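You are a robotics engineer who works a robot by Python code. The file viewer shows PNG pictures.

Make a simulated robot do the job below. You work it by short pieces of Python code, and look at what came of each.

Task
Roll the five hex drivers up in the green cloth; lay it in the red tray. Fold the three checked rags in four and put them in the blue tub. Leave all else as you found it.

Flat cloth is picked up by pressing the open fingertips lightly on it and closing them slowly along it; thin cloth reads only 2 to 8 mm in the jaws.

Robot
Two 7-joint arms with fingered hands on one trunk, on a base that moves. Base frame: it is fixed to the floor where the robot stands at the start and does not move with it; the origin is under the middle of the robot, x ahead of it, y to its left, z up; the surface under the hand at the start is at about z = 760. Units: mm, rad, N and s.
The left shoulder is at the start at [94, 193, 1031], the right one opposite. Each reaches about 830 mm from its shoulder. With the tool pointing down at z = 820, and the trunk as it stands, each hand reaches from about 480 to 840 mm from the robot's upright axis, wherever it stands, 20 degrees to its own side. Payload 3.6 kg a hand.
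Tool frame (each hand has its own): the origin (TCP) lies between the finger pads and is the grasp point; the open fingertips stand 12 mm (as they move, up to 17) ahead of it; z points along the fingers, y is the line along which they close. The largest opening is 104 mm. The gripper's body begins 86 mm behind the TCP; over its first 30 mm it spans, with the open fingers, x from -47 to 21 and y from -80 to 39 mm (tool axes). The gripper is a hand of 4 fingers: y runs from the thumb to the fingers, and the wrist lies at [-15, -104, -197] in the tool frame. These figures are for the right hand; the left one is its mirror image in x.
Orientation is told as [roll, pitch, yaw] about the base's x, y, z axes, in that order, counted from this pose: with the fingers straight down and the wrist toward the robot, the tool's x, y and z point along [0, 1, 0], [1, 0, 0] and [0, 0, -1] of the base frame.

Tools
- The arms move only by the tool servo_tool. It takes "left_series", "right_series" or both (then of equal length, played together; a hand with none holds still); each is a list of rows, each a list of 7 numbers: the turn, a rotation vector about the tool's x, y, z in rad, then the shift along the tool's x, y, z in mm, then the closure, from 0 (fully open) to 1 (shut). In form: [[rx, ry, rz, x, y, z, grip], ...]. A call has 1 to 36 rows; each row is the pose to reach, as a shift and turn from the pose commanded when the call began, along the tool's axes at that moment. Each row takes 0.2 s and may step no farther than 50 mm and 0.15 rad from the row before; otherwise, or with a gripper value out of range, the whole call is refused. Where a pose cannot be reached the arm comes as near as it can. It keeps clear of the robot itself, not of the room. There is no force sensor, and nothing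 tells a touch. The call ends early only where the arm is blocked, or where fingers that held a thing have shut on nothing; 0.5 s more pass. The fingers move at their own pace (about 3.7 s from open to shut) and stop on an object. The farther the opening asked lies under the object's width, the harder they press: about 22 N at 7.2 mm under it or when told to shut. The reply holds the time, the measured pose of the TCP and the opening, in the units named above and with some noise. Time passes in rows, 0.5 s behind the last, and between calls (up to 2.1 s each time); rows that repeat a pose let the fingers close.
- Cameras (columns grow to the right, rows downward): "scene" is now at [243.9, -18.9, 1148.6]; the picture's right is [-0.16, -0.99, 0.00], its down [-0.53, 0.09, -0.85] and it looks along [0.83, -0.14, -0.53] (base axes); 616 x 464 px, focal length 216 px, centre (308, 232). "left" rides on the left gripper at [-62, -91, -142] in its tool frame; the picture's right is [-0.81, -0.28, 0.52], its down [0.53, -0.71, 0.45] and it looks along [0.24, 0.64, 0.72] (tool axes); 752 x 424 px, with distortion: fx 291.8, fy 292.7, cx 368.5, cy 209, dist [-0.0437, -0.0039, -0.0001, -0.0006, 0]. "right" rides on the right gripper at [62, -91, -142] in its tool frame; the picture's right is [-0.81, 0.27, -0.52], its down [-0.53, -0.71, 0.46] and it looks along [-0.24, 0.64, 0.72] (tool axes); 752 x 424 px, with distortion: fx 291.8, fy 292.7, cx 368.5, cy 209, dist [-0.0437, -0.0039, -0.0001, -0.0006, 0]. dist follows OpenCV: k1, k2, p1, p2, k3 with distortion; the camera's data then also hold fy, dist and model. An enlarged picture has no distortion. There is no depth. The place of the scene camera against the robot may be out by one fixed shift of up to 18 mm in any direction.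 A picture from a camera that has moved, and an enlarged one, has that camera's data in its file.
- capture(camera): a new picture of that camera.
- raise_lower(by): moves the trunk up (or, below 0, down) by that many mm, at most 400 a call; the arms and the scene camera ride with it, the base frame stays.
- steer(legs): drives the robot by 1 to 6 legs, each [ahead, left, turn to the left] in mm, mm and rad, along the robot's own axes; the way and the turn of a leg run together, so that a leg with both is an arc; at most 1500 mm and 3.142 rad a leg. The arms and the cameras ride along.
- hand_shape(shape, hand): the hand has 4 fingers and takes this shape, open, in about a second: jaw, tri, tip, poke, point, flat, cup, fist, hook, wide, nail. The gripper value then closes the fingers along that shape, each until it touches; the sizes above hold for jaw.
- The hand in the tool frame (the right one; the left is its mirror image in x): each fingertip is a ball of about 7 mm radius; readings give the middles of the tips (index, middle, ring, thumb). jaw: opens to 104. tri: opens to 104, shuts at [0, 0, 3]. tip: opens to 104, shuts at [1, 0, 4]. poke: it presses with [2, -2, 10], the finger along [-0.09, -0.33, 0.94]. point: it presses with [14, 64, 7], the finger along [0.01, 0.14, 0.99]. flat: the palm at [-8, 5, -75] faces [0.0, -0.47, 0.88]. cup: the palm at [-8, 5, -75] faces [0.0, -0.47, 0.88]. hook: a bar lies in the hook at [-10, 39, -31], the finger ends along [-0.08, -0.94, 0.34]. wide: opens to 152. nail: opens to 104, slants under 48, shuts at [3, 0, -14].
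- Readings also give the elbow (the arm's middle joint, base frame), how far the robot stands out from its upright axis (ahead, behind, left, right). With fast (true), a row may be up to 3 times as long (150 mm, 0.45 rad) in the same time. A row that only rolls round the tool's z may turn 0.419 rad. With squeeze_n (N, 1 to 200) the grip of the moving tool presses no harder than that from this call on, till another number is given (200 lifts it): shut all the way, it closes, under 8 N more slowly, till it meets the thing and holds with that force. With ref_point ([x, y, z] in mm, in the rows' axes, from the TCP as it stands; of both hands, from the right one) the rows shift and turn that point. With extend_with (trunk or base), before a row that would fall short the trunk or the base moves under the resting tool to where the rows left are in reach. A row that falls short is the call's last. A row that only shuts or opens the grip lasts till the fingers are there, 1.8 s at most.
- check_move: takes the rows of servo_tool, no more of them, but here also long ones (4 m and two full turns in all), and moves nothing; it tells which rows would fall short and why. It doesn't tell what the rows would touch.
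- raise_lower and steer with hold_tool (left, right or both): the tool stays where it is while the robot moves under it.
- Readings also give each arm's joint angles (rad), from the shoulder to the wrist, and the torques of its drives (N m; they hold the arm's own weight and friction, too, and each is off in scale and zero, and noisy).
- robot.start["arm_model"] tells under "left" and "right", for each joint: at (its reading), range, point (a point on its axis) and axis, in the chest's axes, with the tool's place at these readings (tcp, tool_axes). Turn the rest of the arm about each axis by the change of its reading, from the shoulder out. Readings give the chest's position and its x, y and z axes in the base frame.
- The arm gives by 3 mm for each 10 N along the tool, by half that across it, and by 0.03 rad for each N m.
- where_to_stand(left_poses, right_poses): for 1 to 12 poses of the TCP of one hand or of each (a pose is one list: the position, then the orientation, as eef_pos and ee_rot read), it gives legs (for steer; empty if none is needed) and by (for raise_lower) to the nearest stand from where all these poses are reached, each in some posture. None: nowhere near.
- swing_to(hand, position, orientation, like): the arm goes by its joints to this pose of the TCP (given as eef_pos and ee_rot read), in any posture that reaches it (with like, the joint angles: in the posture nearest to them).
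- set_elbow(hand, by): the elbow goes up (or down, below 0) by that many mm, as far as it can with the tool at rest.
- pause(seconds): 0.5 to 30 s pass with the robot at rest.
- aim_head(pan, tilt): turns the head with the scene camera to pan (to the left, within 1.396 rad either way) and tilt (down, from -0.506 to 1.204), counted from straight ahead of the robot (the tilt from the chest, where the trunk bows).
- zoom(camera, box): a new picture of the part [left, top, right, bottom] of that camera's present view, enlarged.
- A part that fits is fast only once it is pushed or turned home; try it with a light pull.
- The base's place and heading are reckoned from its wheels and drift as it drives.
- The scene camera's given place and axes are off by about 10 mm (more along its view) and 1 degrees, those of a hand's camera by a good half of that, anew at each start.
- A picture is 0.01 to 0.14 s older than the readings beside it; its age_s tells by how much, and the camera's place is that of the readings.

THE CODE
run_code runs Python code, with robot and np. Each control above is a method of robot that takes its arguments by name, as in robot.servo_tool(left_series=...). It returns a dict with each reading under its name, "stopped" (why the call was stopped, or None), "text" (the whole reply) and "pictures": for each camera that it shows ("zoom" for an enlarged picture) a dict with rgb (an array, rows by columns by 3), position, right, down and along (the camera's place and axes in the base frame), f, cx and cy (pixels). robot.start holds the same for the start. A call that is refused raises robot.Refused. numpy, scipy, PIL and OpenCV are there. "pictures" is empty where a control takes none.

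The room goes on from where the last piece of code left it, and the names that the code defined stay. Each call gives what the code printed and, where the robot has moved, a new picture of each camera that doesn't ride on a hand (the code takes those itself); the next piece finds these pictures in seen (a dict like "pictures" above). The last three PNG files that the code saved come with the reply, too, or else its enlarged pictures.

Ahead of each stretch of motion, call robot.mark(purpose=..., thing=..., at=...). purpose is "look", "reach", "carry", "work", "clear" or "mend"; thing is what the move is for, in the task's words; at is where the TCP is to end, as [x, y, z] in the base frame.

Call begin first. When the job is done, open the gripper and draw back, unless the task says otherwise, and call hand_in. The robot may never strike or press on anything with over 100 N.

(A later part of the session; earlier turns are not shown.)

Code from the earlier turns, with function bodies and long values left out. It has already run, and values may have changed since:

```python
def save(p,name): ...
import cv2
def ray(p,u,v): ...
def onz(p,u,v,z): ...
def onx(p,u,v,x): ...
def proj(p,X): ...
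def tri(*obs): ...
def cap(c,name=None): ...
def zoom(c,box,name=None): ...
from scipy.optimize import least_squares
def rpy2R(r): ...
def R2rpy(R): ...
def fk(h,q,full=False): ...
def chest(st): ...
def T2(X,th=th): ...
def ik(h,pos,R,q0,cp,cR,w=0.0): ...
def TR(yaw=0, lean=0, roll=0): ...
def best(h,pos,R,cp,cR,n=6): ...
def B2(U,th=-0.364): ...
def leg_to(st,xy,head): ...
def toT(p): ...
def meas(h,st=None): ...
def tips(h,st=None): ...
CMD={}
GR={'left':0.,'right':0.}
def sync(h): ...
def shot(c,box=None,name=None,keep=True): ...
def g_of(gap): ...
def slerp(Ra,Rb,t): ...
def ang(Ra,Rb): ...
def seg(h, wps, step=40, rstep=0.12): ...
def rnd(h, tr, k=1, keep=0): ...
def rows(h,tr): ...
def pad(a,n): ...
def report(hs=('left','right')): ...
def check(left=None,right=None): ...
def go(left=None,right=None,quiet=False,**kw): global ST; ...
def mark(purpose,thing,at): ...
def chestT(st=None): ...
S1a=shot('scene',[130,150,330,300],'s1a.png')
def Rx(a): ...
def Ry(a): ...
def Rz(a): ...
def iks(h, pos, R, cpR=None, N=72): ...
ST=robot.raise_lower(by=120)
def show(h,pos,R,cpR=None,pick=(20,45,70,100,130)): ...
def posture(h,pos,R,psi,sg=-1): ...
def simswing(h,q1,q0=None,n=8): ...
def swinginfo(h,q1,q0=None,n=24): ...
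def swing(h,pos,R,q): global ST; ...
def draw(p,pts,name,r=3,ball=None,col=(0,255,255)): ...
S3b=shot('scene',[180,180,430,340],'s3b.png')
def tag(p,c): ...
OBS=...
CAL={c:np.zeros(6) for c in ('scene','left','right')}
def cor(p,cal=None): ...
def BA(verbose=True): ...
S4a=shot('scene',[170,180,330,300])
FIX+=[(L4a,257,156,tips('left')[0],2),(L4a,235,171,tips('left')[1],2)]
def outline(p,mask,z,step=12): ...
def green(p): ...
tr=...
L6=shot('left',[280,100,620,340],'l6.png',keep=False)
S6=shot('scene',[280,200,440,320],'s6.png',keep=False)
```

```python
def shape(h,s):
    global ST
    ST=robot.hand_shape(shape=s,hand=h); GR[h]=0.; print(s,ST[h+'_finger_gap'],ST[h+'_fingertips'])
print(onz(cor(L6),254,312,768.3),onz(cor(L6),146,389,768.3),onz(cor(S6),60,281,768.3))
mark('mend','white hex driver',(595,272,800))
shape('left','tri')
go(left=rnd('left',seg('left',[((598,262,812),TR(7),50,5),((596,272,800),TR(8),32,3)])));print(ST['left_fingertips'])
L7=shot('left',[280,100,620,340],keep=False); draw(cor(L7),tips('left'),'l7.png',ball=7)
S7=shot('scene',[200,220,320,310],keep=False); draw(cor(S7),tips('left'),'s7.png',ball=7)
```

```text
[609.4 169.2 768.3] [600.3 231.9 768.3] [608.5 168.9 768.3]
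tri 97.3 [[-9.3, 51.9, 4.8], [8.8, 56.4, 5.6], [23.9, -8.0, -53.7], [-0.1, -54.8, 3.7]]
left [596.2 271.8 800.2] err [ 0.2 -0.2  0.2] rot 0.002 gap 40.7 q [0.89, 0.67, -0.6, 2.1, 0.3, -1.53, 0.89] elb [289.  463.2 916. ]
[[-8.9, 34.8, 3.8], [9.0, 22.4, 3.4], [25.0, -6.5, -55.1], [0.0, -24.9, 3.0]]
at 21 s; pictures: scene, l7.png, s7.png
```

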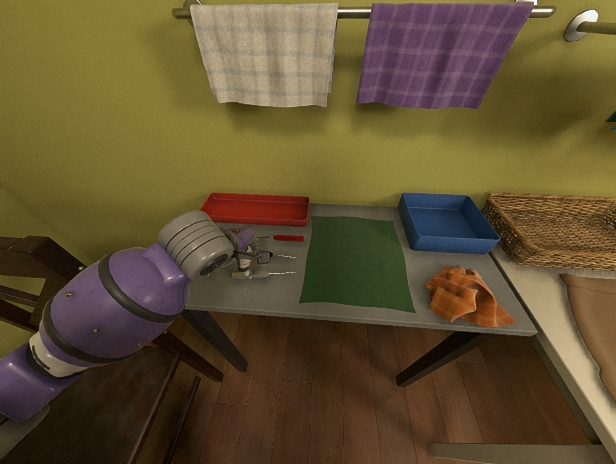

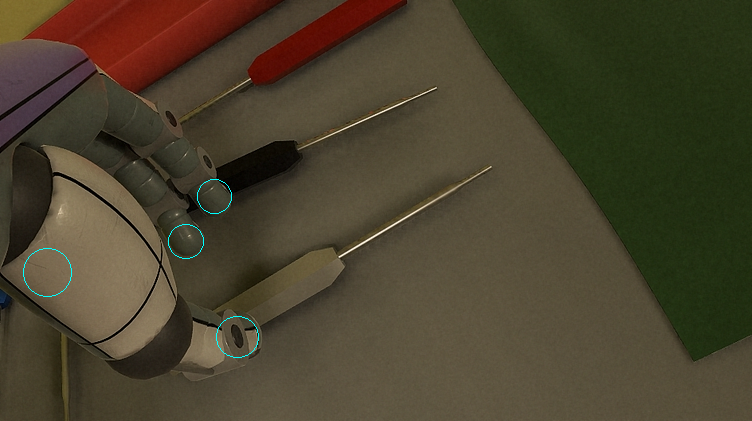

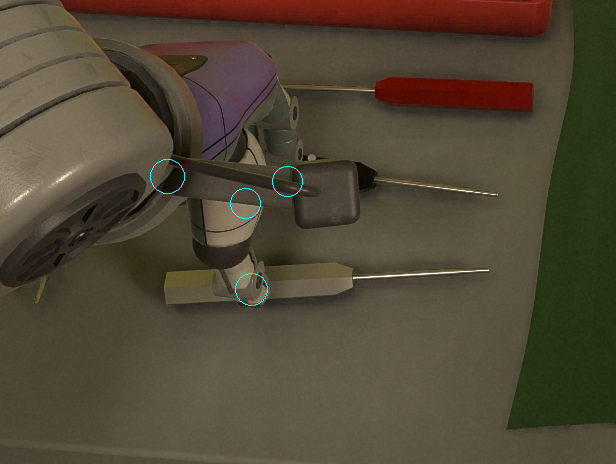

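```python
ZP={n:(768.4,0.7) for n in ('wtip','ktip','wneck','kneck','rneck','yneck','bneck','wtip2','wneck2')}; ZP.update({n:(762.6,0.8) for n in ('cFL','cFR','cBL','cBR')})
for n in ('wend','kend','rend','yend','bend'): OBS.pop(n,None)
OBS['wtip2']=[(L7,492,167),(S7,490,270),(L6,254,312),(S6,60,281)]; OBS['wneck2']=[(L7,340,257),(S7,353,277),(L6,146,389)]
OBS['ktip']+=[(L7,437,88),(S7,498,195)]; OBS['kneck']+=[(L7,298,148),(S7,376,179)]; OBS['rneck']+=[(L7,250,80),(S7,376,90)]
OBS['cFL']+=[(L7,693,360),(S7,507,429),(S6,72,399)]; OBS['cFR']+=[(S6,524,436)]; OBS['cBL']+=[(S6,122,62),(L6,202,35)]; OBS['cBR']+=[(S6,435,81)]
def BA(verbose=True):
    names=list(OBS); X0=np.array([tri(*[(cor(p),u,v) for p,u,v in OBS[n]])[0] for n in names])
    def unpack(x): return dict(scene=x[0:6],left=x[6:12],right=x[12:18],shift=x[18:21],odo=x[21:24]),x[24:].reshape(-1,3)
    sig=np.r_[6,6,10,.012,.012,.012, 4,4,5,.008,.008,.008, 4,4,5,.008,.008,.008, 8,8,8, 3,3,.004]
    def f(x,det=False):
        cal,X=unpack(x); r=[]; cache={}
        def C_(p):
            if id(p) not in cache: cache[id(p)]=cor(p,cal)
            return cache[id(p)]
        for n,Xi in zip(names,X):
            e=[(proj(C_(p),Xi)-[u,v])/(1.0+p['f']/1000) for p,u,v in OBS[n]]; r+=e
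            if n in ZP: r.append([(Xi[2]-ZP[n][0])/ZP[n][1]])
            if det: print(n,Xi,np.round(np.linalg.norm(e,axis=1),1))
        for p,u,v,Xi,s in FIX:
            r.append((proj(C_(p),Xi)-[u,v])/s)
            if det: print('fix',r[-1]*s,end=' ')
        return np.r_[np.concatenate(r),x[:24]/sig]
    x0=np.r_[CAL['scene'],CAL['left'],CAL['right'],CAL['shift'],CAL['odo'],X0.ravel()]
    s=least_squares(f,x0,loss='soft_l1',f_scale=2,x_scale=np.r_[sig,np.ones(X0.size)*3]); cal,X=unpack(s.x); CAL.update(cal)
    if verbose: f(s.x,True)
    print({k:np.round(v,4).tolist() for k,v in cal.items()})
    return dict(zip(names,X))
PT=BA()
def drv(neck,tip,d=40):
    a=(neck-tip)[:2]; a=a/np.linalg.norm(a); return neck[:2]+a*d, np.degrees(np.arctan2(-a[0],a[1]))
c,yw=drv(PT['wneck2'],PT['wtip2']); print(c,yw)
mark('reach','white hex driver',(*c,772.5))
go(left=seg('left',[((*c,785),TR(yw),28,2),((*c,772.5),None,26,2)])); print(ST['left_fingertips'])
go(left=seg('left',[(None,None,0,1)]),squeeze_n=6); print(ST['left_fingertips'])
L8=shot('left',[330,160,470,280],keep=False); draw(cor(L8),tips('left'),'l8.png',ball=7)
```

```text
cFL [533.8 151.8 762.1] [0.1 0.4 0.2 0.3 0.3 0.3 1.1 0.8 1.1 0.4 0.4]
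cBL [824.4 146.5 761.9] [0.8 0.8 0.8 1.2 1.5 1.4 0.3 0.8 0.5 2.9]
cBR [ 823.2 -102.8  762.6] [0.4 0.7 0.6 0.5 1.1 0.5 2.7 0.4]
cFR [ 534.5 -100.1  762.8] [0.9 0.9 0.7 0.9 0.8 0.5 0.8 0.5]
wtip [602.1 169.1 768.7] [0.2 0.3 0.3 0.3 1.2 0.4 1.1 0.1 0.2]
ktip [653.  170.4 768.6] [0.  0.2 0.3 1.1 0.2 0.5 0.4 0.2 0.3 0.3]
wneck [595.9 233.  768.5] [1.1 0.5 0.7 1.2 0.  0.3 1.2 0.7]
kneck [658.1 234.3 768.5] [0.9 0.1 0.3 0.8 0.4 0.5 0.5 0.7 0.8 0.1 0.5]
rneck [718.1 247.  768.6] [0.1 0.2 0.6 1.  0.3 0.6 0.3 1.1 0.3 1.1 0.5]
yneck [635.1 382.8 768.4] [0.6 0.1 0.9 0.9 1.2 1.  0.2]
ytip [573.6 378.7 765.3] [0.2 0.5 0.2 2.8 0.8 1.9 0.2]
btip [591.  433.5 768.5] [0.7 0.4 0.6 1.1 0.5 0.4]
wragBR [ 794.6  117.5 1079.4] [0.2 0.3 0.3 0.3]
wragTR [ 815.   107.5 1219.7] [0.4 0.6]
pragBL [ 802.7   58.9 1087.1] [1.1 0.6 0.9 0.4]
pragBR [ 796.9 -167.6 1081.4] [0.5 0.6]
bneck [653.8 437.8 768.6] [0.3 1.3 1.6 0.8]
wtip2 [608.5 169.  768.4] [0.2 0.2 0.5 0.5]
wneck2 [599.1 232.3 768.2] [0.8 0.6 1. ]
fix [-0.9  4.4] fix [-2.  -8.1] fix [1.  2.5] fix [-4.3 -6.8] fix [0.6 0.6] fix [0.2 0.5] {'scene': [-4.8258, 0.0511, 16.708, -0.0042, -0.0102, -0.0047], 'left': [2.16, 1.7606, -3.2035, -0.0056, 0.0024, 0.0011], 'right': [2.0934, -2.0973, -1.4633, -0.002, 0.0029, -0.0016], 'shift': [3.0052, 6.7887, -11.9364], 'odo': [0.3963, 0.0901, 0.0039]}
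[593.1 271.8] 8.495298699588561
left [593.1 271.  772.2] err [-0.1 -0.8 -0.3] rot 0.002 gap 26.3 q [0.84, 0.66, -0.62, 2.06, 0.24, -1.46, 0.91] elb [277.4 459.9 909. ]
[[-7.9, 20.2, 4.1], [8.4, 20.8, 4.0], [25.1, -7.4, -54.1], [-0.5, -19.6, 2.6]]
left [593.1 271.3 772.7] err [-0.1 -0.5  0.2] rot 0.002 gap 12.6 q [0.84, 0.66, -0.61, 2.06, 0.24, -1.46, 0.91] elb [277.4 459.9 909. ]
[[-8.0, 14.2, 4.1], [8.5, 12.8, 4.4], [25.6, -7.0, -60.1], [-0.8, -14.3, 3.6]]
at 24 s; pictures: scene, l8.png
```

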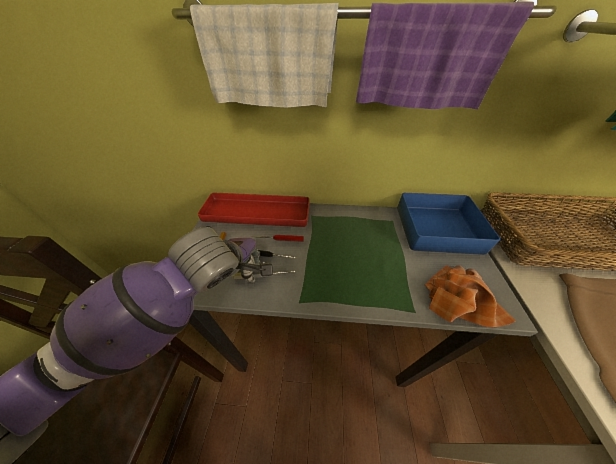

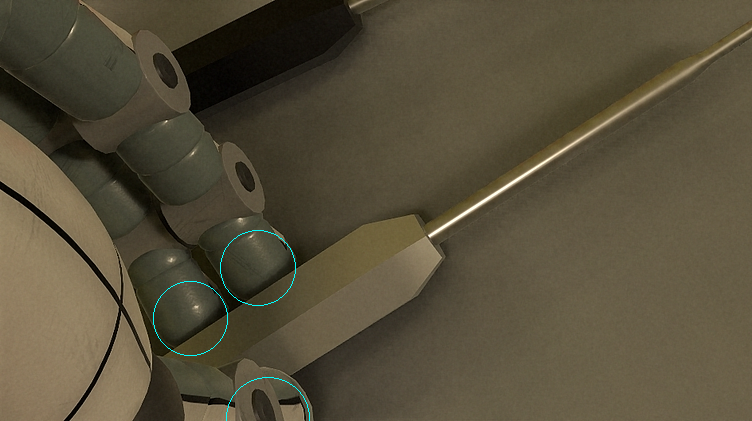

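```python
mark('carry','white hex driver',(625,31,775.5))
p=CMD['left'][0]
go(left=seg('left',[(p+[0,0,5],None,None,1),(p+[0,0,29],None,None,3)])); print(ST['left_fingertips'])
L9=shot('left',[330,130,530,290],keep=False); draw(cor(L9),tips('left'),'l9.png',ball=7)
```

```text
STOPPED stopped in row 4 (left hand): the held thing left the tool; the commanded pose is now the measured one t: 25.7
left_eef_pos: [650.7, 42.8, 801.3]
left_ee_rot: [-0.002, 0.0, -0.215]
left_finger_gap: 0.0
left_shape: tri
left_fingertips: [[-9.1, 4.4, 2.8], [8.2, 4.2, 3.3], [25.0, -6.8, -55.9], [-0.3, -6.1, 3.0]]
left_joint angles: [0.883, 0.668, -0.588, 2.117, 0.288, -1.545, 0.894]
left_joint torques: [8.11, 3.64, 5.21, 3.15, -0.51, 0.47, -0.1]
left_elbow: [432.0, 330.0, 914.0]
right_eef_pos: [460.2, -323.4, 1403.4]
right_ee_rot: [-0.004, -0.004, -0.358]
right_finger_gap: 103.6
right_shape: jaw
right_fingertips: [[6.3, 58.7, 3.6], [-11.5, 59.2, 3.5], [-27.3, 58.2, 0.1], [0.1, -59.1, 1.6]]
right_jo
left [592.8 271.7 801.3] err [-0.3 -0.2 -0.2] rot 0.002 gap 0.0 q [0.88, 0.67, -0.59, 2.12, 0.29, -1.54, 0.89] elb [286.2 462.2 914. ]
[[-9.1, 4.4, 2.8], [8.2, 4.2, 3.3], [25.0, -6.8, -55.9], [-0.3, -6.1, 3.0]]
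at 26 s; pictures: scene, l9.png
```

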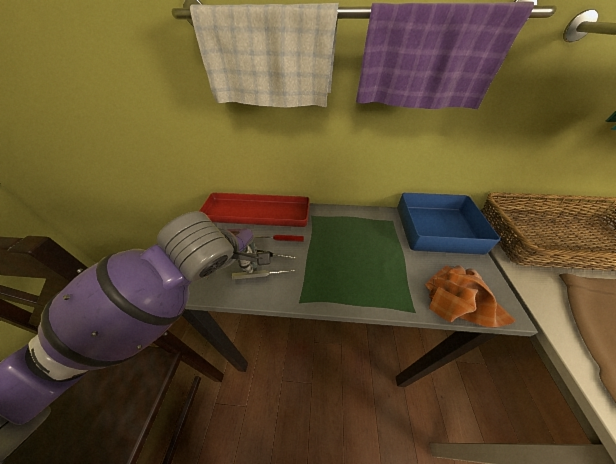

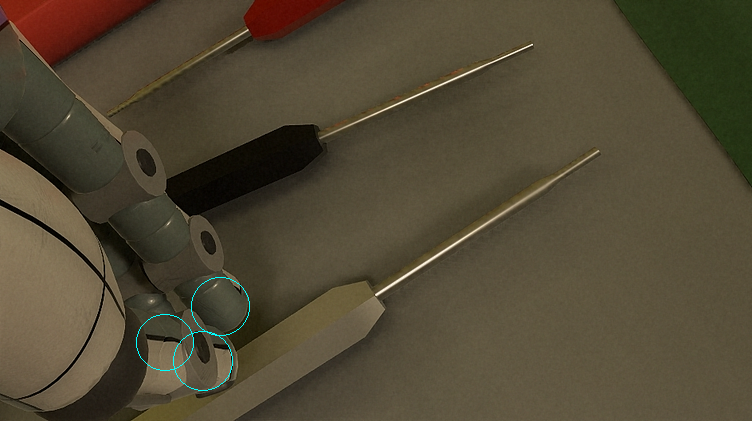

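```python
nk,tp=onz(cor(L9),378,295,768.4),onz(cor(L9),599,151,768.4); c,yw=drv(nk,tp,36); print(nk,tp,c,yw)
mark('mend','white hex driver',(*c,790))
shape('left','nail')
go(left=seg('left',[((*c,792),TR(yw),28,6),(None,None,28,3)])); print(ST['left_fingertips'])
L10=shot('left',[290,120,490,300],keep=False); draw(cor(L10),tips('left'),'l10.png',ball=7)
S10=shot('scene',[210,230,310,305],keep=False); draw(cor(S10),tips('left'),'s10.png',ball=7)
```

```text
[601.  232.6 768.4] [614.1 170.3 768.4] [593.6 267.8] 11.831679394276675
nail 94.0 [[-1.7, 58.4, 3.0], [8.9, -3.5, -45.5], [25.0, -6.9, -54.4], [0.0, -56.0, 2.9]]
left [593.2 267.7 792.3] err [-0.4 -0.1  0.3] rot 0.003 gap 29.2 q [0.87, 0.63, -0.6, 2.1, 0.23, -1.57, 0.94] elb [286.6 452.7 907. ]
[[-1.8, 20.1, -13.5], [9.3, -4.9, -46.9], [25.0, -7.2, -56.4], [-1.8, -22.9, -14.6]]
at 29 s; pictures: scene, l10.png, s10.png
```

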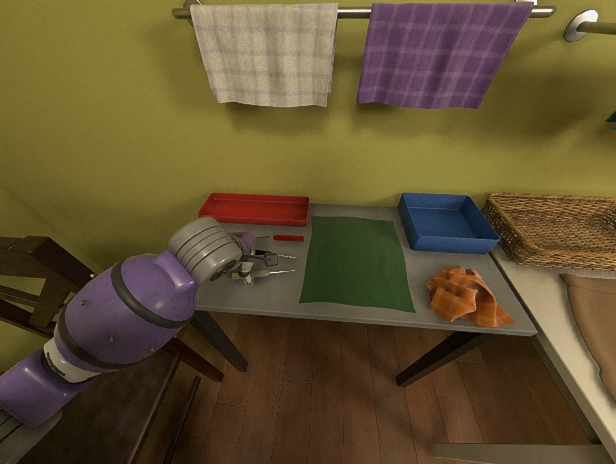

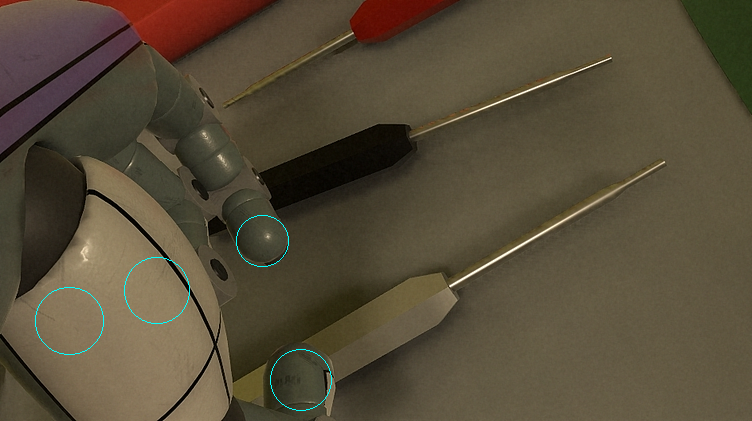

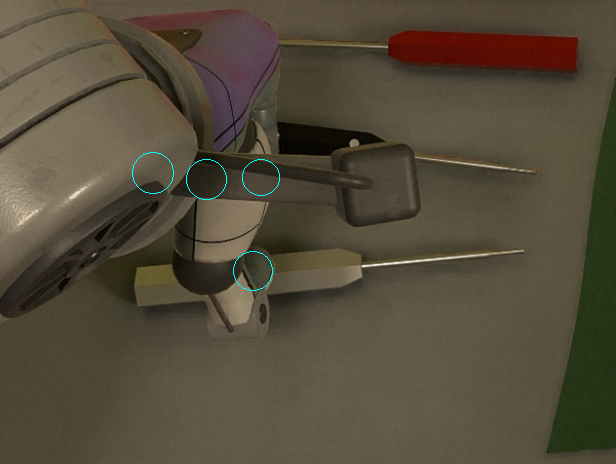

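```python
R=TR(yw); off=R@np.array([-1.8,-1.4,0]); P=np.r_[c,0]-off
mark('reach','white hex driver',(P[0],P[1],754))
go(left=seg('left',[((P[0],P[1],762),R,27,2),((P[0],P[1],754.2),None,27,2)])); print(ST['left_fingertips'])
go(left=seg('left',[(None,None,0,1)]),squeeze_n=5); print(ST['left_fingertips'])
L11=shot('left',[300,150,460,290],keep=False); draw(cor(L11),tips('left'),'l11.png',ball=7)
```

```text
left [594.3 269.8 753.9] err [-0.4 -0.  -0.3] rot 0.004 gap 26.6 q [0.82, 0.62, -0.62, 2.02, 0.18, -1.45, 0.95] elb [273.8 449.9 899. ]
[[-2.1, 20.9, -12.9], [9.3, -4.9, -46.9], [25.4, -8.0, -54.8], [-2.3, -20.3, -14.9]]
left [594.4 269.8 754.6] err [-0.2 -0.1  0.4] rot 0.003 gap 12.2 q [0.82, 0.62, -0.62, 2.02, 0.18, -1.45, 0.95] elb [273.8 449.9 899. ]
[[-3.6, 11.2, -14.1], [9.4, -4.2, -51.0], [25.1, -6.7, -58.6], [-2.7, -14.7, -15.6]]
at 31 s; pictures: scene, l11.png
```

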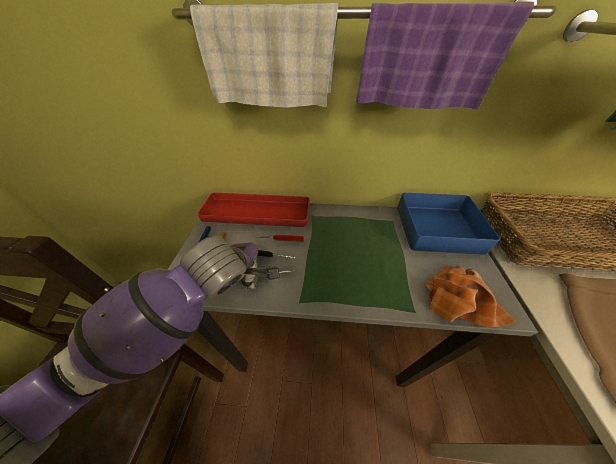

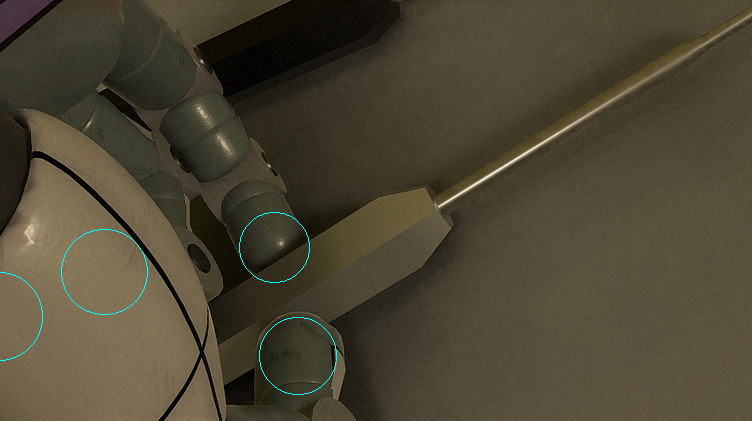

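```python
mark('mend','white hex driver',(P[0],P[1],751))
go(left=seg('left',[(None,None,24,1),((P[0],P[1],750.5),None,24,2)])); print(ST['left_fingertips'],ST['left_joint torques'])
L12=shot('left',[300,150,460,290],keep=False); draw(cor(L12),tips('left'),'l12.png',ball=7)
```

```text
left [594.8 270.2 752.2] err [0.1 0.4 1.7] rot 0.004 gap 25.2 q [0.82, 0.62, -0.62, 2.01, 0.17, -1.44, 0.95] elb [272.8 449.6 899. ]
[[-3.2, 19.9, -15.2], [9.3, -3.9, -47.8], [25.6, -7.3, -55.6], [-3.8, -19.6, -16.6]] [6.3, 3.41, 3.83, 3.26, -0.15, 0.36, -0.13]
at 33 s; pictures: scene, l12.png
```

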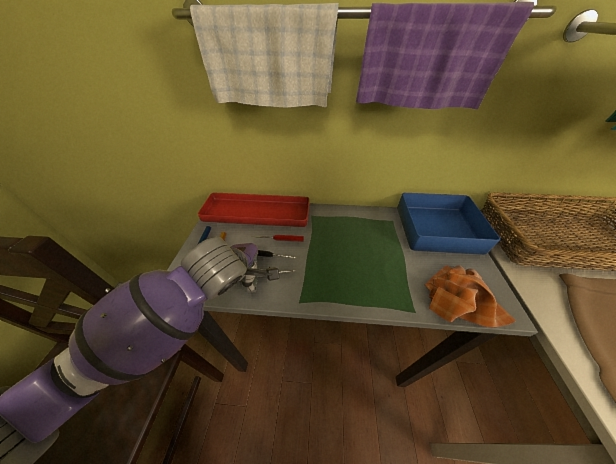

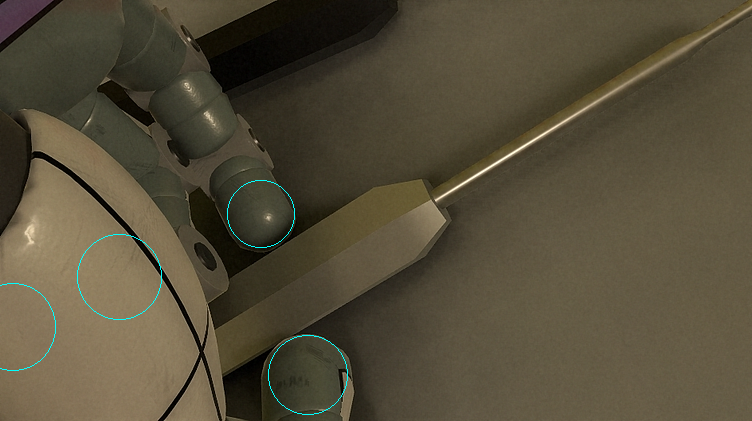

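```python
ZT=760.4
go(left=seg('left',[(None,None,0,1)]),squeeze_n=5); print(ST['left_fingertips'])
mark('carry','white hex driver',(625,31,756))
p=CMD['left'][0]
go(left=seg('left',[(p+[0,0,32],None,None,4)])); print(ST['left_fingertips'])
L13=shot('left',[290,110,520,290],keep=False); draw(cor(L13),tips('left'),'l13.png',ball=7)
```

```text
left [595.1 270.3 752.5] err [0.5 0.4 2. ] rot 0.006 gap 13.7 q [0.82, 0.62, -0.62, 2.01, 0.17, -1.44, 0.95] elb [272.8 449.6 899. ]
[[-3.0, 13.3, -13.4], [8.3, -4.5, -50.4], [25.3, -6.6, -59.1], [-3.4, -15.1, -14.6]]
left [594.6 270.2 782.4] err [-0.1  0.3 -0.1] rot 0.004 gap 12.6 q [0.85, 0.63, -0.6, 2.08, 0.22, -1.53, 0.93] elb [281.9 450.9 904. ]
[[-4.6, 12.8, -14.8], [8.4, -4.3, -56.9], [24.7, -6.1, -64.5], [-3.4, -15.1, -14.6]]
at 36 s; pictures: scene, l13.png
```

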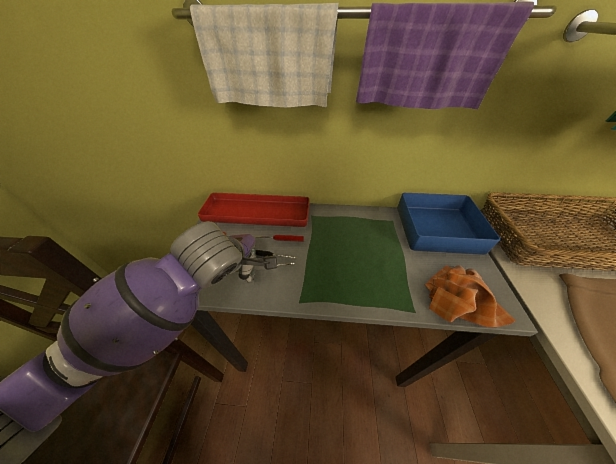

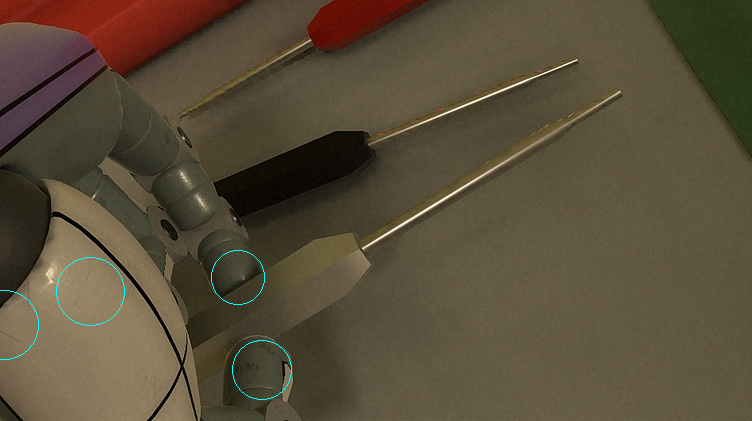

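```python
def inhand(h,pic,nk,tp):
    # neck and tip in the tool frame: the axis passes through the pinch, and the shaft is 64 long
    p,R=meas(h); T=np.array(ST[h+'_fingertips']); m=(T[0]+T[3])/2+[0,0,-0.5]
    q=cor(pic); o,d1=ray(q,*nk); _,d2=ray(q,*tp); o=R.T@(o-p); d1=R.T@d1; d2=R.T@d2
    def f(x):
        a=o+d1*x[0]; b=o+d2*x[1]; e=(a-b)/np.linalg.norm(a-b); return np.r_[np.linalg.norm(a-b)-64,np.cross(m-a,e)]
    x=least_squares(f,[(m[2]-o[2])/d1[2],(m[2]-o[2])/d2[2]]).x; a=o+d1*x[0]; b=o+d2*x[1]; e=(a-b)/np.linalg.norm(a-b)
    print('neck',a,'tip',b,'pinch',m,'yaw',np.degrees(np.arctan(e[1]/e[0])).round(1),'tilt',np.degrees(np.arcsin(e[2])).round(1)); return a,b,m
a,b,m=inhand('left',L13,(362,250),(622,93))
def place_pose(a,b,m,u,vneck):
    e=(a-b); yaw=-np.degrees(np.arctan(-e[1]/e[0])); R=TR(yaw)
    mm=a+(m-a)@e/(e@e)*e
    return np.array([u-(R@mm)[0],vneck-(R@a)[1]]),R,yaw
xy,R,yaw=place_pose(a,b,m,659,-9.5); print(xy,yaw,R@(a-b))
mark('carry','white hex driver',(*xy,756))
tr=rnd('left',seg('left',[((600,250,795),None,None,1),((xy[0]-6,xy[1]+25,795),R,None,7),((*xy,778),None,None,1),((*xy,763),None,None,1),((*xy,756),None,None,1)]),keep=1)
go(left=tr); print(ST['left_fingertips'])
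L14=shot('left',[290,110,520,290],'l14.png',keep=False)
```

```text
neck [-38.   -2.3 -16.5] tip [-101.9   -5.1  -18.5] pinch [ -4.   -1.1 -15.2] yaw 2.5 tilt 1.8
[659.6  28.6] 2.499376857280646 [-0. 64. -2.]
left [659.7  28.2 756.2] err [ 0.1 -0.4  0.2] rot 0.005 gap 12.6 q [1.17, 0.01, -0.92, 1.44, -0.0, -1.45, 0.96] elb [377.3 262.5 906. ]
[[-4.6, 12.8, -14.8], [8.1, -3.1, -56.6], [24.5, -5.2, -63.8], [-3.4, -15.1, -14.6]]
at 38 s; pictures: scene, l14.png
```

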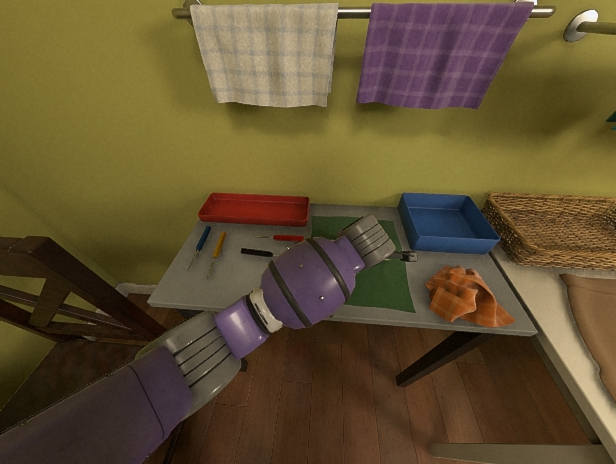

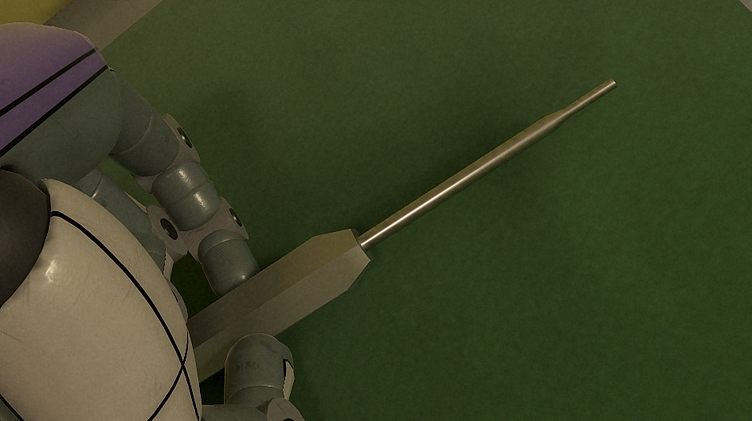

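```python
mark('clear','white hex driver',(659.6,40,790))
p=CMD['left'][0]
go(left=seg('left',[(p+[0,0,-1],None,23,1),(None,None,23,1),(p+[0,3,18],None,25,1),(p+[0,35,36],None,27,1)]))
L15=shot('left',[300,60,620,320],'l15.png',keep=False)
def grasp_pose(nk,tp,d=36,flip=False):
    c,yw=drv(nk,tp,d)
    if flip: yw+=180
    yw=(yw+180)%360-180
    R=TR(yw); return (np.r_[c,0]-R@np.array([-3,-0.8,0]))[:2],R,yw
xy,R,yw=grasp_pose(PT['kneck'],PT['ktip']); print(xy,yw)
mark('reach','black hex driver',(*xy,750.5))
go(left=rnd('left',seg('left',[((xy[0],xy[1]-25,792),R,27,5),((*xy,775),None,27,1),((*xy,760),None,27,1),((*xy,750.5),None,27,2)]),keep=2))
go(left=seg('left',[(None,None,0,1)]),squeeze_n=5); print(ST['left_fingertips'])
mark('carry','black hex driver',(623,29,756))
go(left=seg('left',[((*xy,782.5),None,None,4)]))
L16=shot('left',[290,110,520,290],'l16.png',keep=False); S16=shot('scene',[290,225,410,315],'s16.png',keep=False)
```

```text
left [659.   63.4 792.5] err [-0.6 -0.2  0.5] rot 0.006 gap 27.4 q [1.18, 0.11, -0.88, 1.61, 0.07, -1.55, 0.91] elb [381.6 293.  909. ]
[661.9 273.1] -4.530916360927705
left [662.6 273.4 752.6] err [0.6 0.3 2.1] rot 0.004 gap 27.8 q [1.0, 0.63, -0.65, 1.74, 0.43, -1.19, 0.59] elb [315.5 449.8 921. ]
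left [662.6 273.7 752.4] err [0.6 0.6 1.9] rot 0.005 gap 13.7 q [1.0, 0.63, -0.65, 1.74, 0.43, -1.19, 0.59] elb [314.6 449.5 920. ]
[[-3.9, 12.8, -14.4], [8.4, -3.7, -52.4], [25.7, -7.0, -60.2], [-2.9, -14.5, -15.3]]
left [661.8 272.8 782.9] err [-0.1 -0.3  0.4] rot 0.003 gap 12.6 q [1.03, 0.64, -0.63, 1.8, 0.47, -1.28, 0.59] elb [321.4 454.2 928. ]
at 45 s; pictures: scene, l15.png, l16.png, s16.png
```

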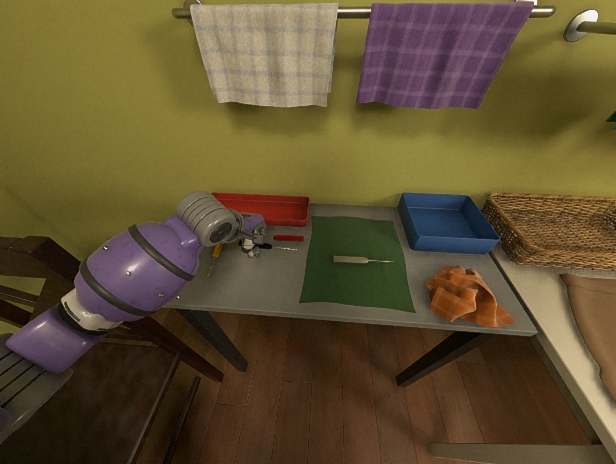

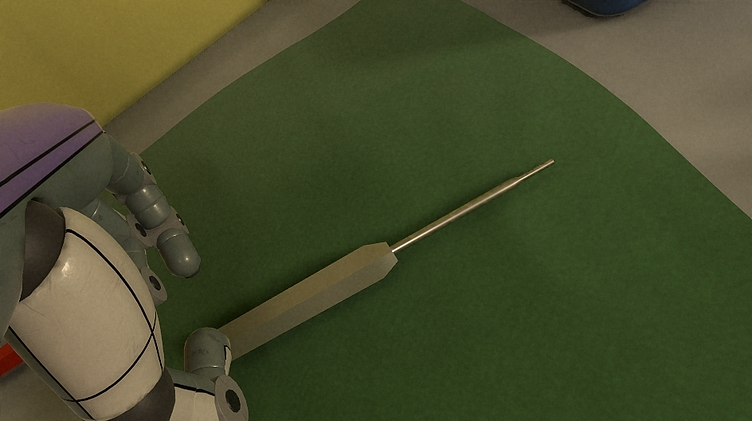

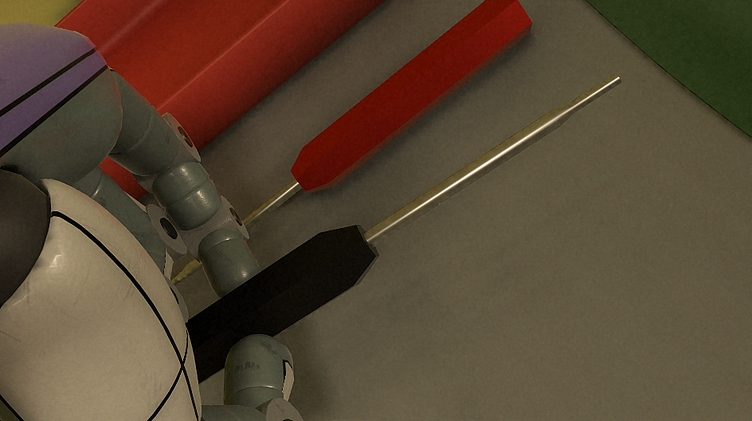

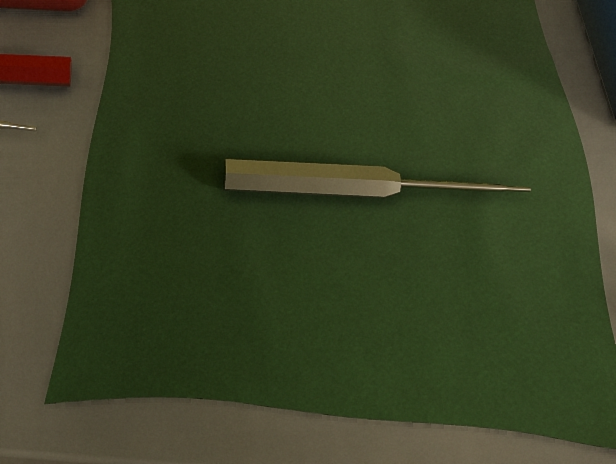

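```python
wn=tri((cor(L15),392,251),(cor(S16),401,183)); wt=tri((cor(L15),553,161),(cor(S16),531,189)); print(wn,wt,onz(cor(S16),225,174,772))
a,b,m=inhand('left',L16,(367,239),(620,79))
uw=wn[0][0]+(wn[0][0]-wt[0][0])*0.6
xy,R,yaw=place_pose(a,b,m,uw-35,-9.5); print(uw,xy,yaw)
mark('carry','black hex driver',(*xy,757.5))
tr=rnd('left',seg('left',[((658,250,795),None,None,1),((xy[0],xy[1]+25,795),R,None,6),((*xy,780),None,None,1),((*xy,765),None,None,1),((*xy,757.5),None,None,1)]),keep=1)
go(left=tr)
L17=shot('left',[290,110,520,290],'l17.png',keep=False)
```

```text
(array([659.5, -10.3, 770.5]), [0.3, 0.3]) (array([662.4, -74.1, 768.8]), [0.2, 0.2]) [655.8  76.3 772. ]
neck [-40.2   0.2 -16.5] tip [-104.2    0.1  -16.9] pinch [ -3.4  -0.8 -15.4] yaw 0.1 tilt 0.4
657.6922168812013 [622.4  30.7] 0.09317358219796243
left [622.   30.2 756.8] err [-0.4 -0.4 -0.7] rot 0.003 gap 12.6 q [1.1, 0.07, -0.96, 1.61, -0.01, -1.52, 0.96] elb [361.  279.9 892. ]
at 48 s; pictures: scene, l17.png
```

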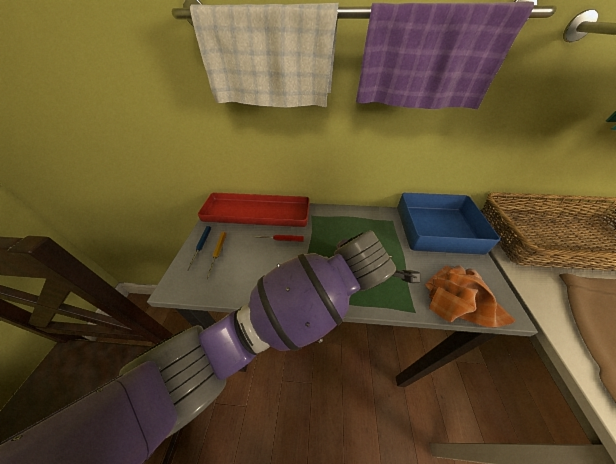

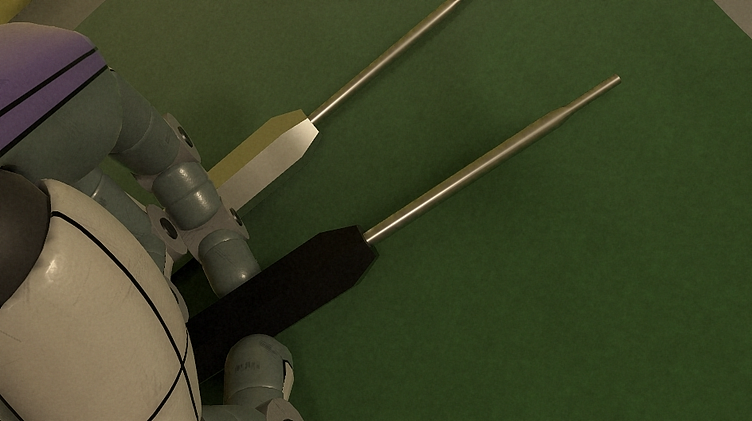

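```python
def ontool(h,pic,u,v,ax,val):
    p,R=meas(h,pic['st']); o,d=ray(cor(pic),u,v); o=R.T@(o-p); d=R.T@d; return o+d*(val-o[ax])/d[ax]
print('DIP',ontool('left',L17,238,218,0,-11),'PIP',ontool('left',L17,185,137,0,-11),'midDIP',ontool('left',L17,168,229,0,3))
mark('clear','black hex driver',(622,40,790))
p=CMD['left'][0]
go(left=seg('left',[(p+[0,0,-0.5],None,20,1),(None,None,20,1),(p+[0,3,18],None,21,1),(p+[8,30,36],None,25,1)]))
L18=shot('left',[300,60,620,320],'l18.png',keep=False)
rt=onz(cor(L9),106,115,767.6); rn=onz(cor(L9),246,32,767.6); rn2=onz(cor(L16),298,186,767.6); print(rt,rn,rn2,onz(cor(L10),224,106,767.6),onz(cor(L10),354,34,767.6))
xy,R,yw=grasp_pose(rn,rt,flip=True); print(xy,yw)
mark('reach','red hex driver',(*xy,750.5))
go(left=rnd('left',seg('left',[((xy[0],xy[1],792),R,26,5)])))
L19=shot('left',[220,20,520,290],'l19.png',keep=False); S19=shot('scene',[260,180,400,300],'s19.png',keep=False)
```

```text
DIP [-11.   28.4 -17.8] PIP [-11.   48.2 -35.2] midDIP [  3.   26.2 -31.2]
left [630.2  60.9 793.7] err [-0.2  0.2  0.2] rot 0.003 gap 24.1 q [1.13, 0.13, -0.89, 1.72, 0.06, -1.6, 0.9] elb [368.  300.7 899. ]
[717.7 311.6 767.6] [718.8 248.2 767.6] [718.2 247.4 767.6] [717.  310.5 767.6] [718.4 247.2 767.6]
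[720.1 215.3] 0.9900835307670377
left [719.9 215.8 791.9] err [-0.2  0.6 -0.1] rot 0.005 gap 25.2 q [1.21, 0.4, -0.7, 1.55, 0.34, -1.34, 0.66] elb [378.7 385.1 931.1]
at 51 s; pictures: scene, l18.png, l19.png, s19.png
```

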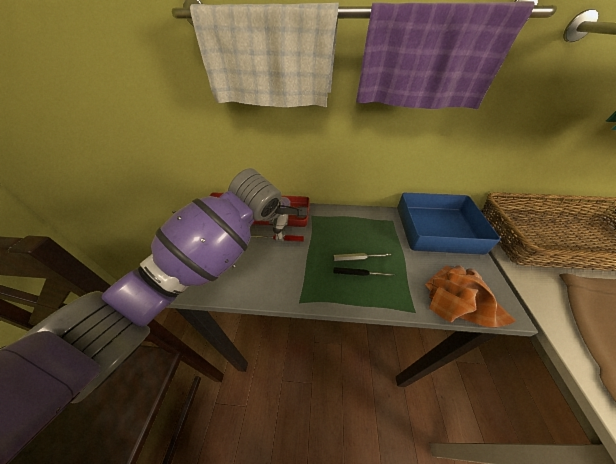

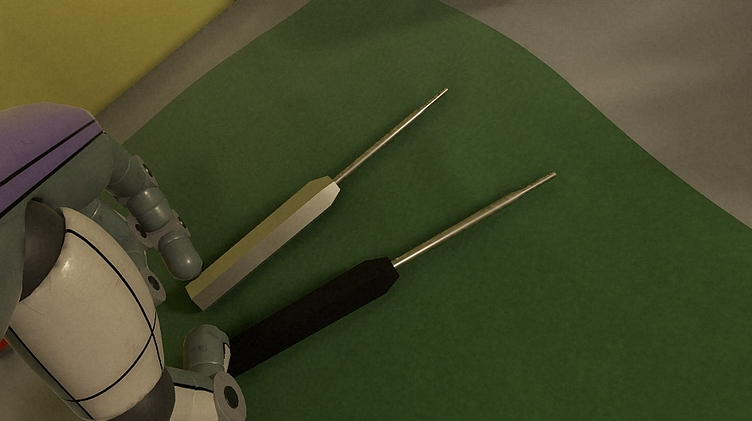

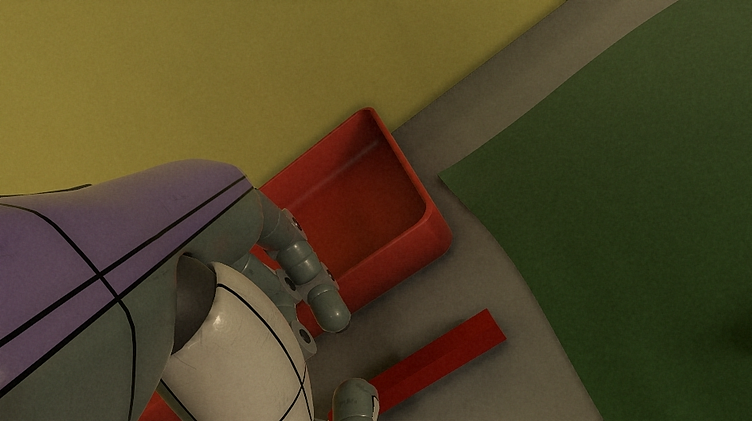

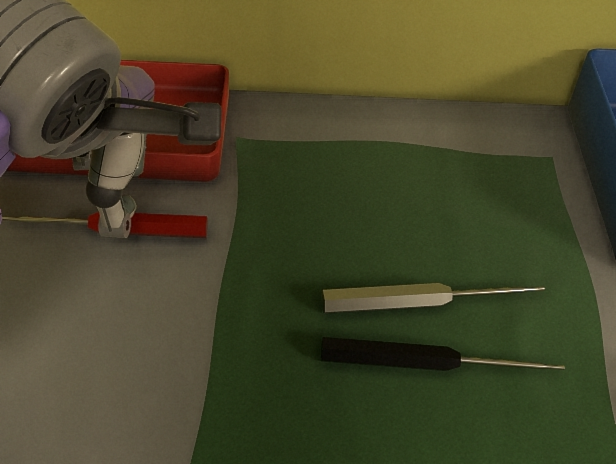

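```python
L20=shot('left',[335,75,435,215],'l20.png',keep=False); S20=shot('scene',[275,185,335,250],'s20.png',keep=False); R20=shot('right',[20,85,230,240],'r20.png',keep=False)
for n,o in dict(wn=[(L18,335,180),(S19,452,293)],wt=[(L18,447,89),(S19,545,288)],kn=[(L18,395,265),(S19,461,360)],kt=[(L18,555,174),(S19,565,367)]).items(): print(n,tri(*[(cor(p),u,v) for p,u,v in o]))
```

```text
wn (array([676.5, -10.2, 768. ]), [0.4, 0.4])
wt (array([683.8, -71.8, 770.5]), [0.2, 0.2])
kn (array([623.7, -10.8, 767.2]), [0.1, 0.1])
kt (array([621.8, -73.2, 770.6]), [0.3, 0.3])
at 51 s; pictures: l20.png, s20.png, r20.png
```

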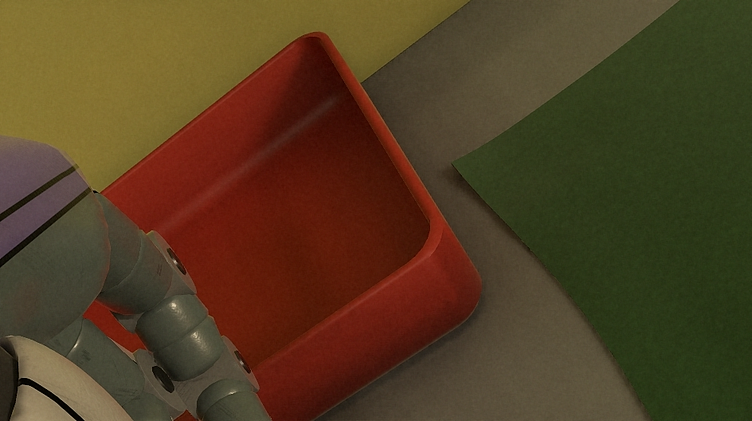

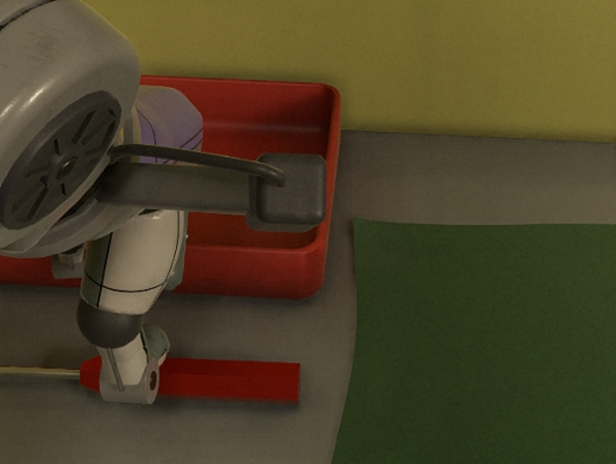

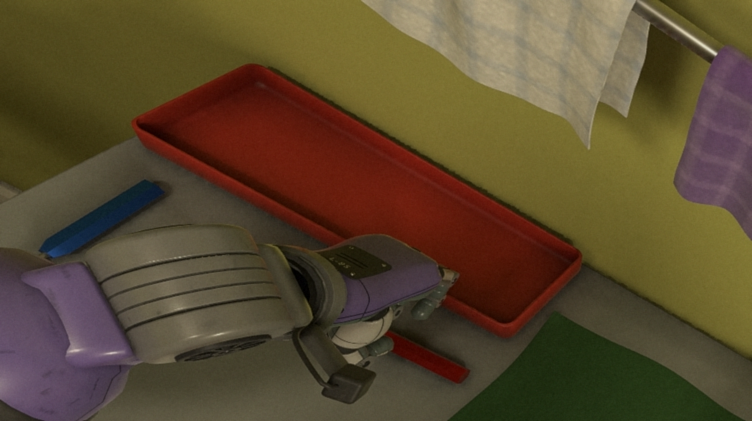

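```python
def T3(*o): 
    X,e=tri(*[(cor(p),u,v) for p,u,v in o]); return X,e
print('FRtop',T3((L20,438,243),(S20,322,250),(R20,510,329)))
print('BRtop',T3((L20,320,34),(S20,337,87),(R20,581,254)))
print('FLtop',T3((R20,133,122),(S4a,118,128),(S1a,142,113)))
print('BLtop',T3((R20,252,65),(S4a,161,51),(S1a,199,46)))
for z in (790,795):
    print(z,'rim outer',onz(cor(L20),330,322,z),onz(cor(L20),410,270,z),onz(cor(S20),250,250,z))
print('base',onz(cor(L20),400,368,761),onz(cor(S20),250,297,761),'wall',onz(cor(L20),420,37,760.4),onz(cor(S20),480,136,760.4))
print('DIP',ontool('left',L20,240,361,0,-10),'PIP',ontool('left',L20,175,261,0,-10),ST['left_fingertips'])
```

```text
FRtop (array([773.1, 157.4, 790.6]), [2.6, 1.1, 1.8])
BRtop (array([881.4, 160.2, 790.5]), [1.2, 0.8, 1.0])
FLtop (array([769.7, 477.2, 794.3]), [2.3, 4.8, 3.4])
BLtop (array([874.2, 481.4, 793.3]), [0.4, 0.7, 0.3])
790 rim outer [772.5 191.4 790. ] [772.1 168.7 790. ] [771.9 185.6 790. ]
795 rim outer [767.4 189.9 795. ] [767.1 168.  795. ] [766.5 184.7 795. ]
base [773.1 186.7 761. ] [774. 187. 761.] wall [891.6 133.5 760.4] [890.7  93.5 760.4]
DIP [-10.   34.2 -21.3] PIP [-10.   53.4 -37.8] [[-1.5, 19.1, -13.1], [8.3, -3.7, -47.4], [24.6, -6.5, -55.4], [-2.6, -21.2, -14.7]]
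at 51 s; pictures: none, as the robot has not moved
```

```python
def tcp_for(R,pt_tool,target): return np.array(target,float)-R@np.array(pt_tool,float)
idx=np.array([-1.5,19.3,-13.1]); Rl=TR(1,-6); v=212.5
A1=tcp_for(Rl,idx,(736.5,v,785)); A2=tcp_for(Rl,idx,(735.5,v,772)); A3=tcp_for(Rl,idx,(716,v,771.5))
print(A1,A2,A3)
mark('reach','red hex driver',(701,215,750.5))
go(left=seg('left',[(A1,Rl,26,2),(A2,None,None,2),(A3,None,None,3),((701,215,757),TR(1),27,1)]))
L21=shot('left',[260,110,490,290],'l21.png',keep=False)
```

```text
[718.7 213.7 770. ] [717.7 213.7 757. ] [698.2 213.7 756.5]
left [701.1 215.2 757.1] err [0.1 0.2 0.1] rot 0.003 gap 26.3 q [1.12, 0.41, -0.71, 1.57, 0.28, -1.28, 0.69] elb [359.2 388.4 914. ]
at 53 s; pictures: scene, l21.png
```

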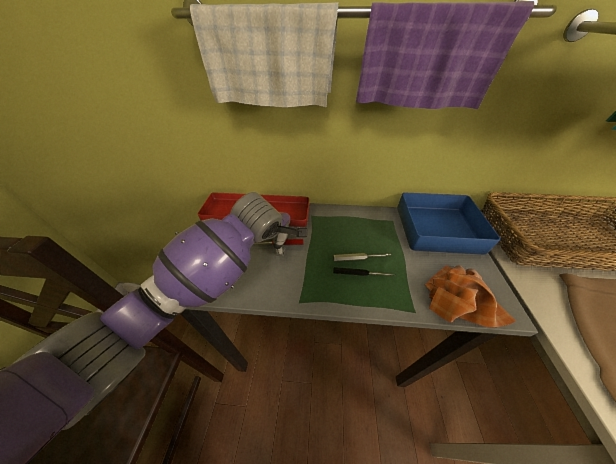

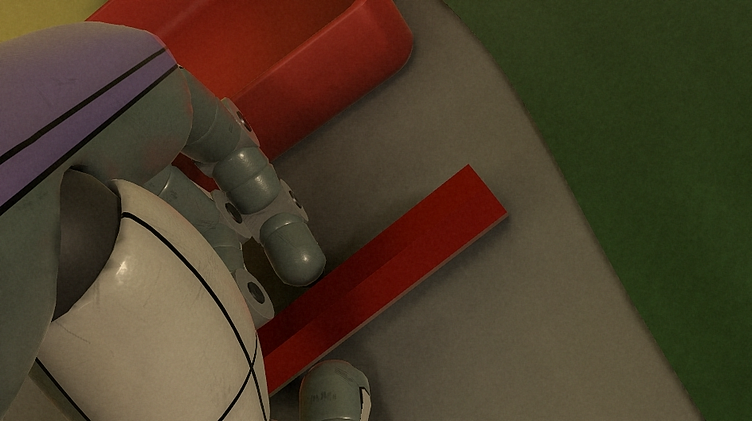

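```python
e1=onz(cor(L21),470,165,774.5); e2=onz(cor(L21),320,282,774.5); print(e1,e2,np.degrees(np.arctan2((e1-e2)[0],-(e1-e2)[1])))
yw=float(np.degrees(np.arctan2((e1-e2)[0],-(e1-e2)[1])))
go(left=seg('left',[((701.5,215,750.5),TR(min(yw,8)),26,2)]))
go(left=seg('left',[(None,None,0,1)]),squeeze_n=5); print(ST['left_fingertips'])
mark('carry','red hex driver',(650,20,768))
go(left=seg('left',[((701.5,215,782.5),None,None,4)]))
L22=shot('left',[260,110,490,290],'l22.png',keep=False); S22=shot('scene',[240,200,400,300],'s22.png',keep=False)
```

```text
[715.3 160.2 774.5] [709.2 207.  774.5] 7.3698785978036465
left [701.6 214.7 752.7] err [ 0.1 -0.3  2.2] rot 0.005 gap 26.6 q [1.11, 0.37, -0.7, 1.56, 0.2, -1.33, 0.79] elb [358.2 377.2 909. ]
left [701.4 215.2 751.8] err [-0.1  0.2  1.3] rot 0.004 gap 15.2 q [1.11, 0.37, -0.7, 1.55, 0.19, -1.33, 0.79] elb [358.2 377.2 909. ]
[[-4.3, 12.8, -14.5], [7.8, -3.8, -50.9], [25.5, -7.0, -59.1], [-2.6, -15.1, -15.8]]
left [701.4 215.  782.4] err [-0.1  0.  -0.1] rot 0.002 gap 12.2 q [1.16, 0.39, -0.7, 1.61, 0.24, -1.41, 0.79] elb [366.8 382.7 919. ]
at 56 s; pictures: scene, l22.png, s22.png
```

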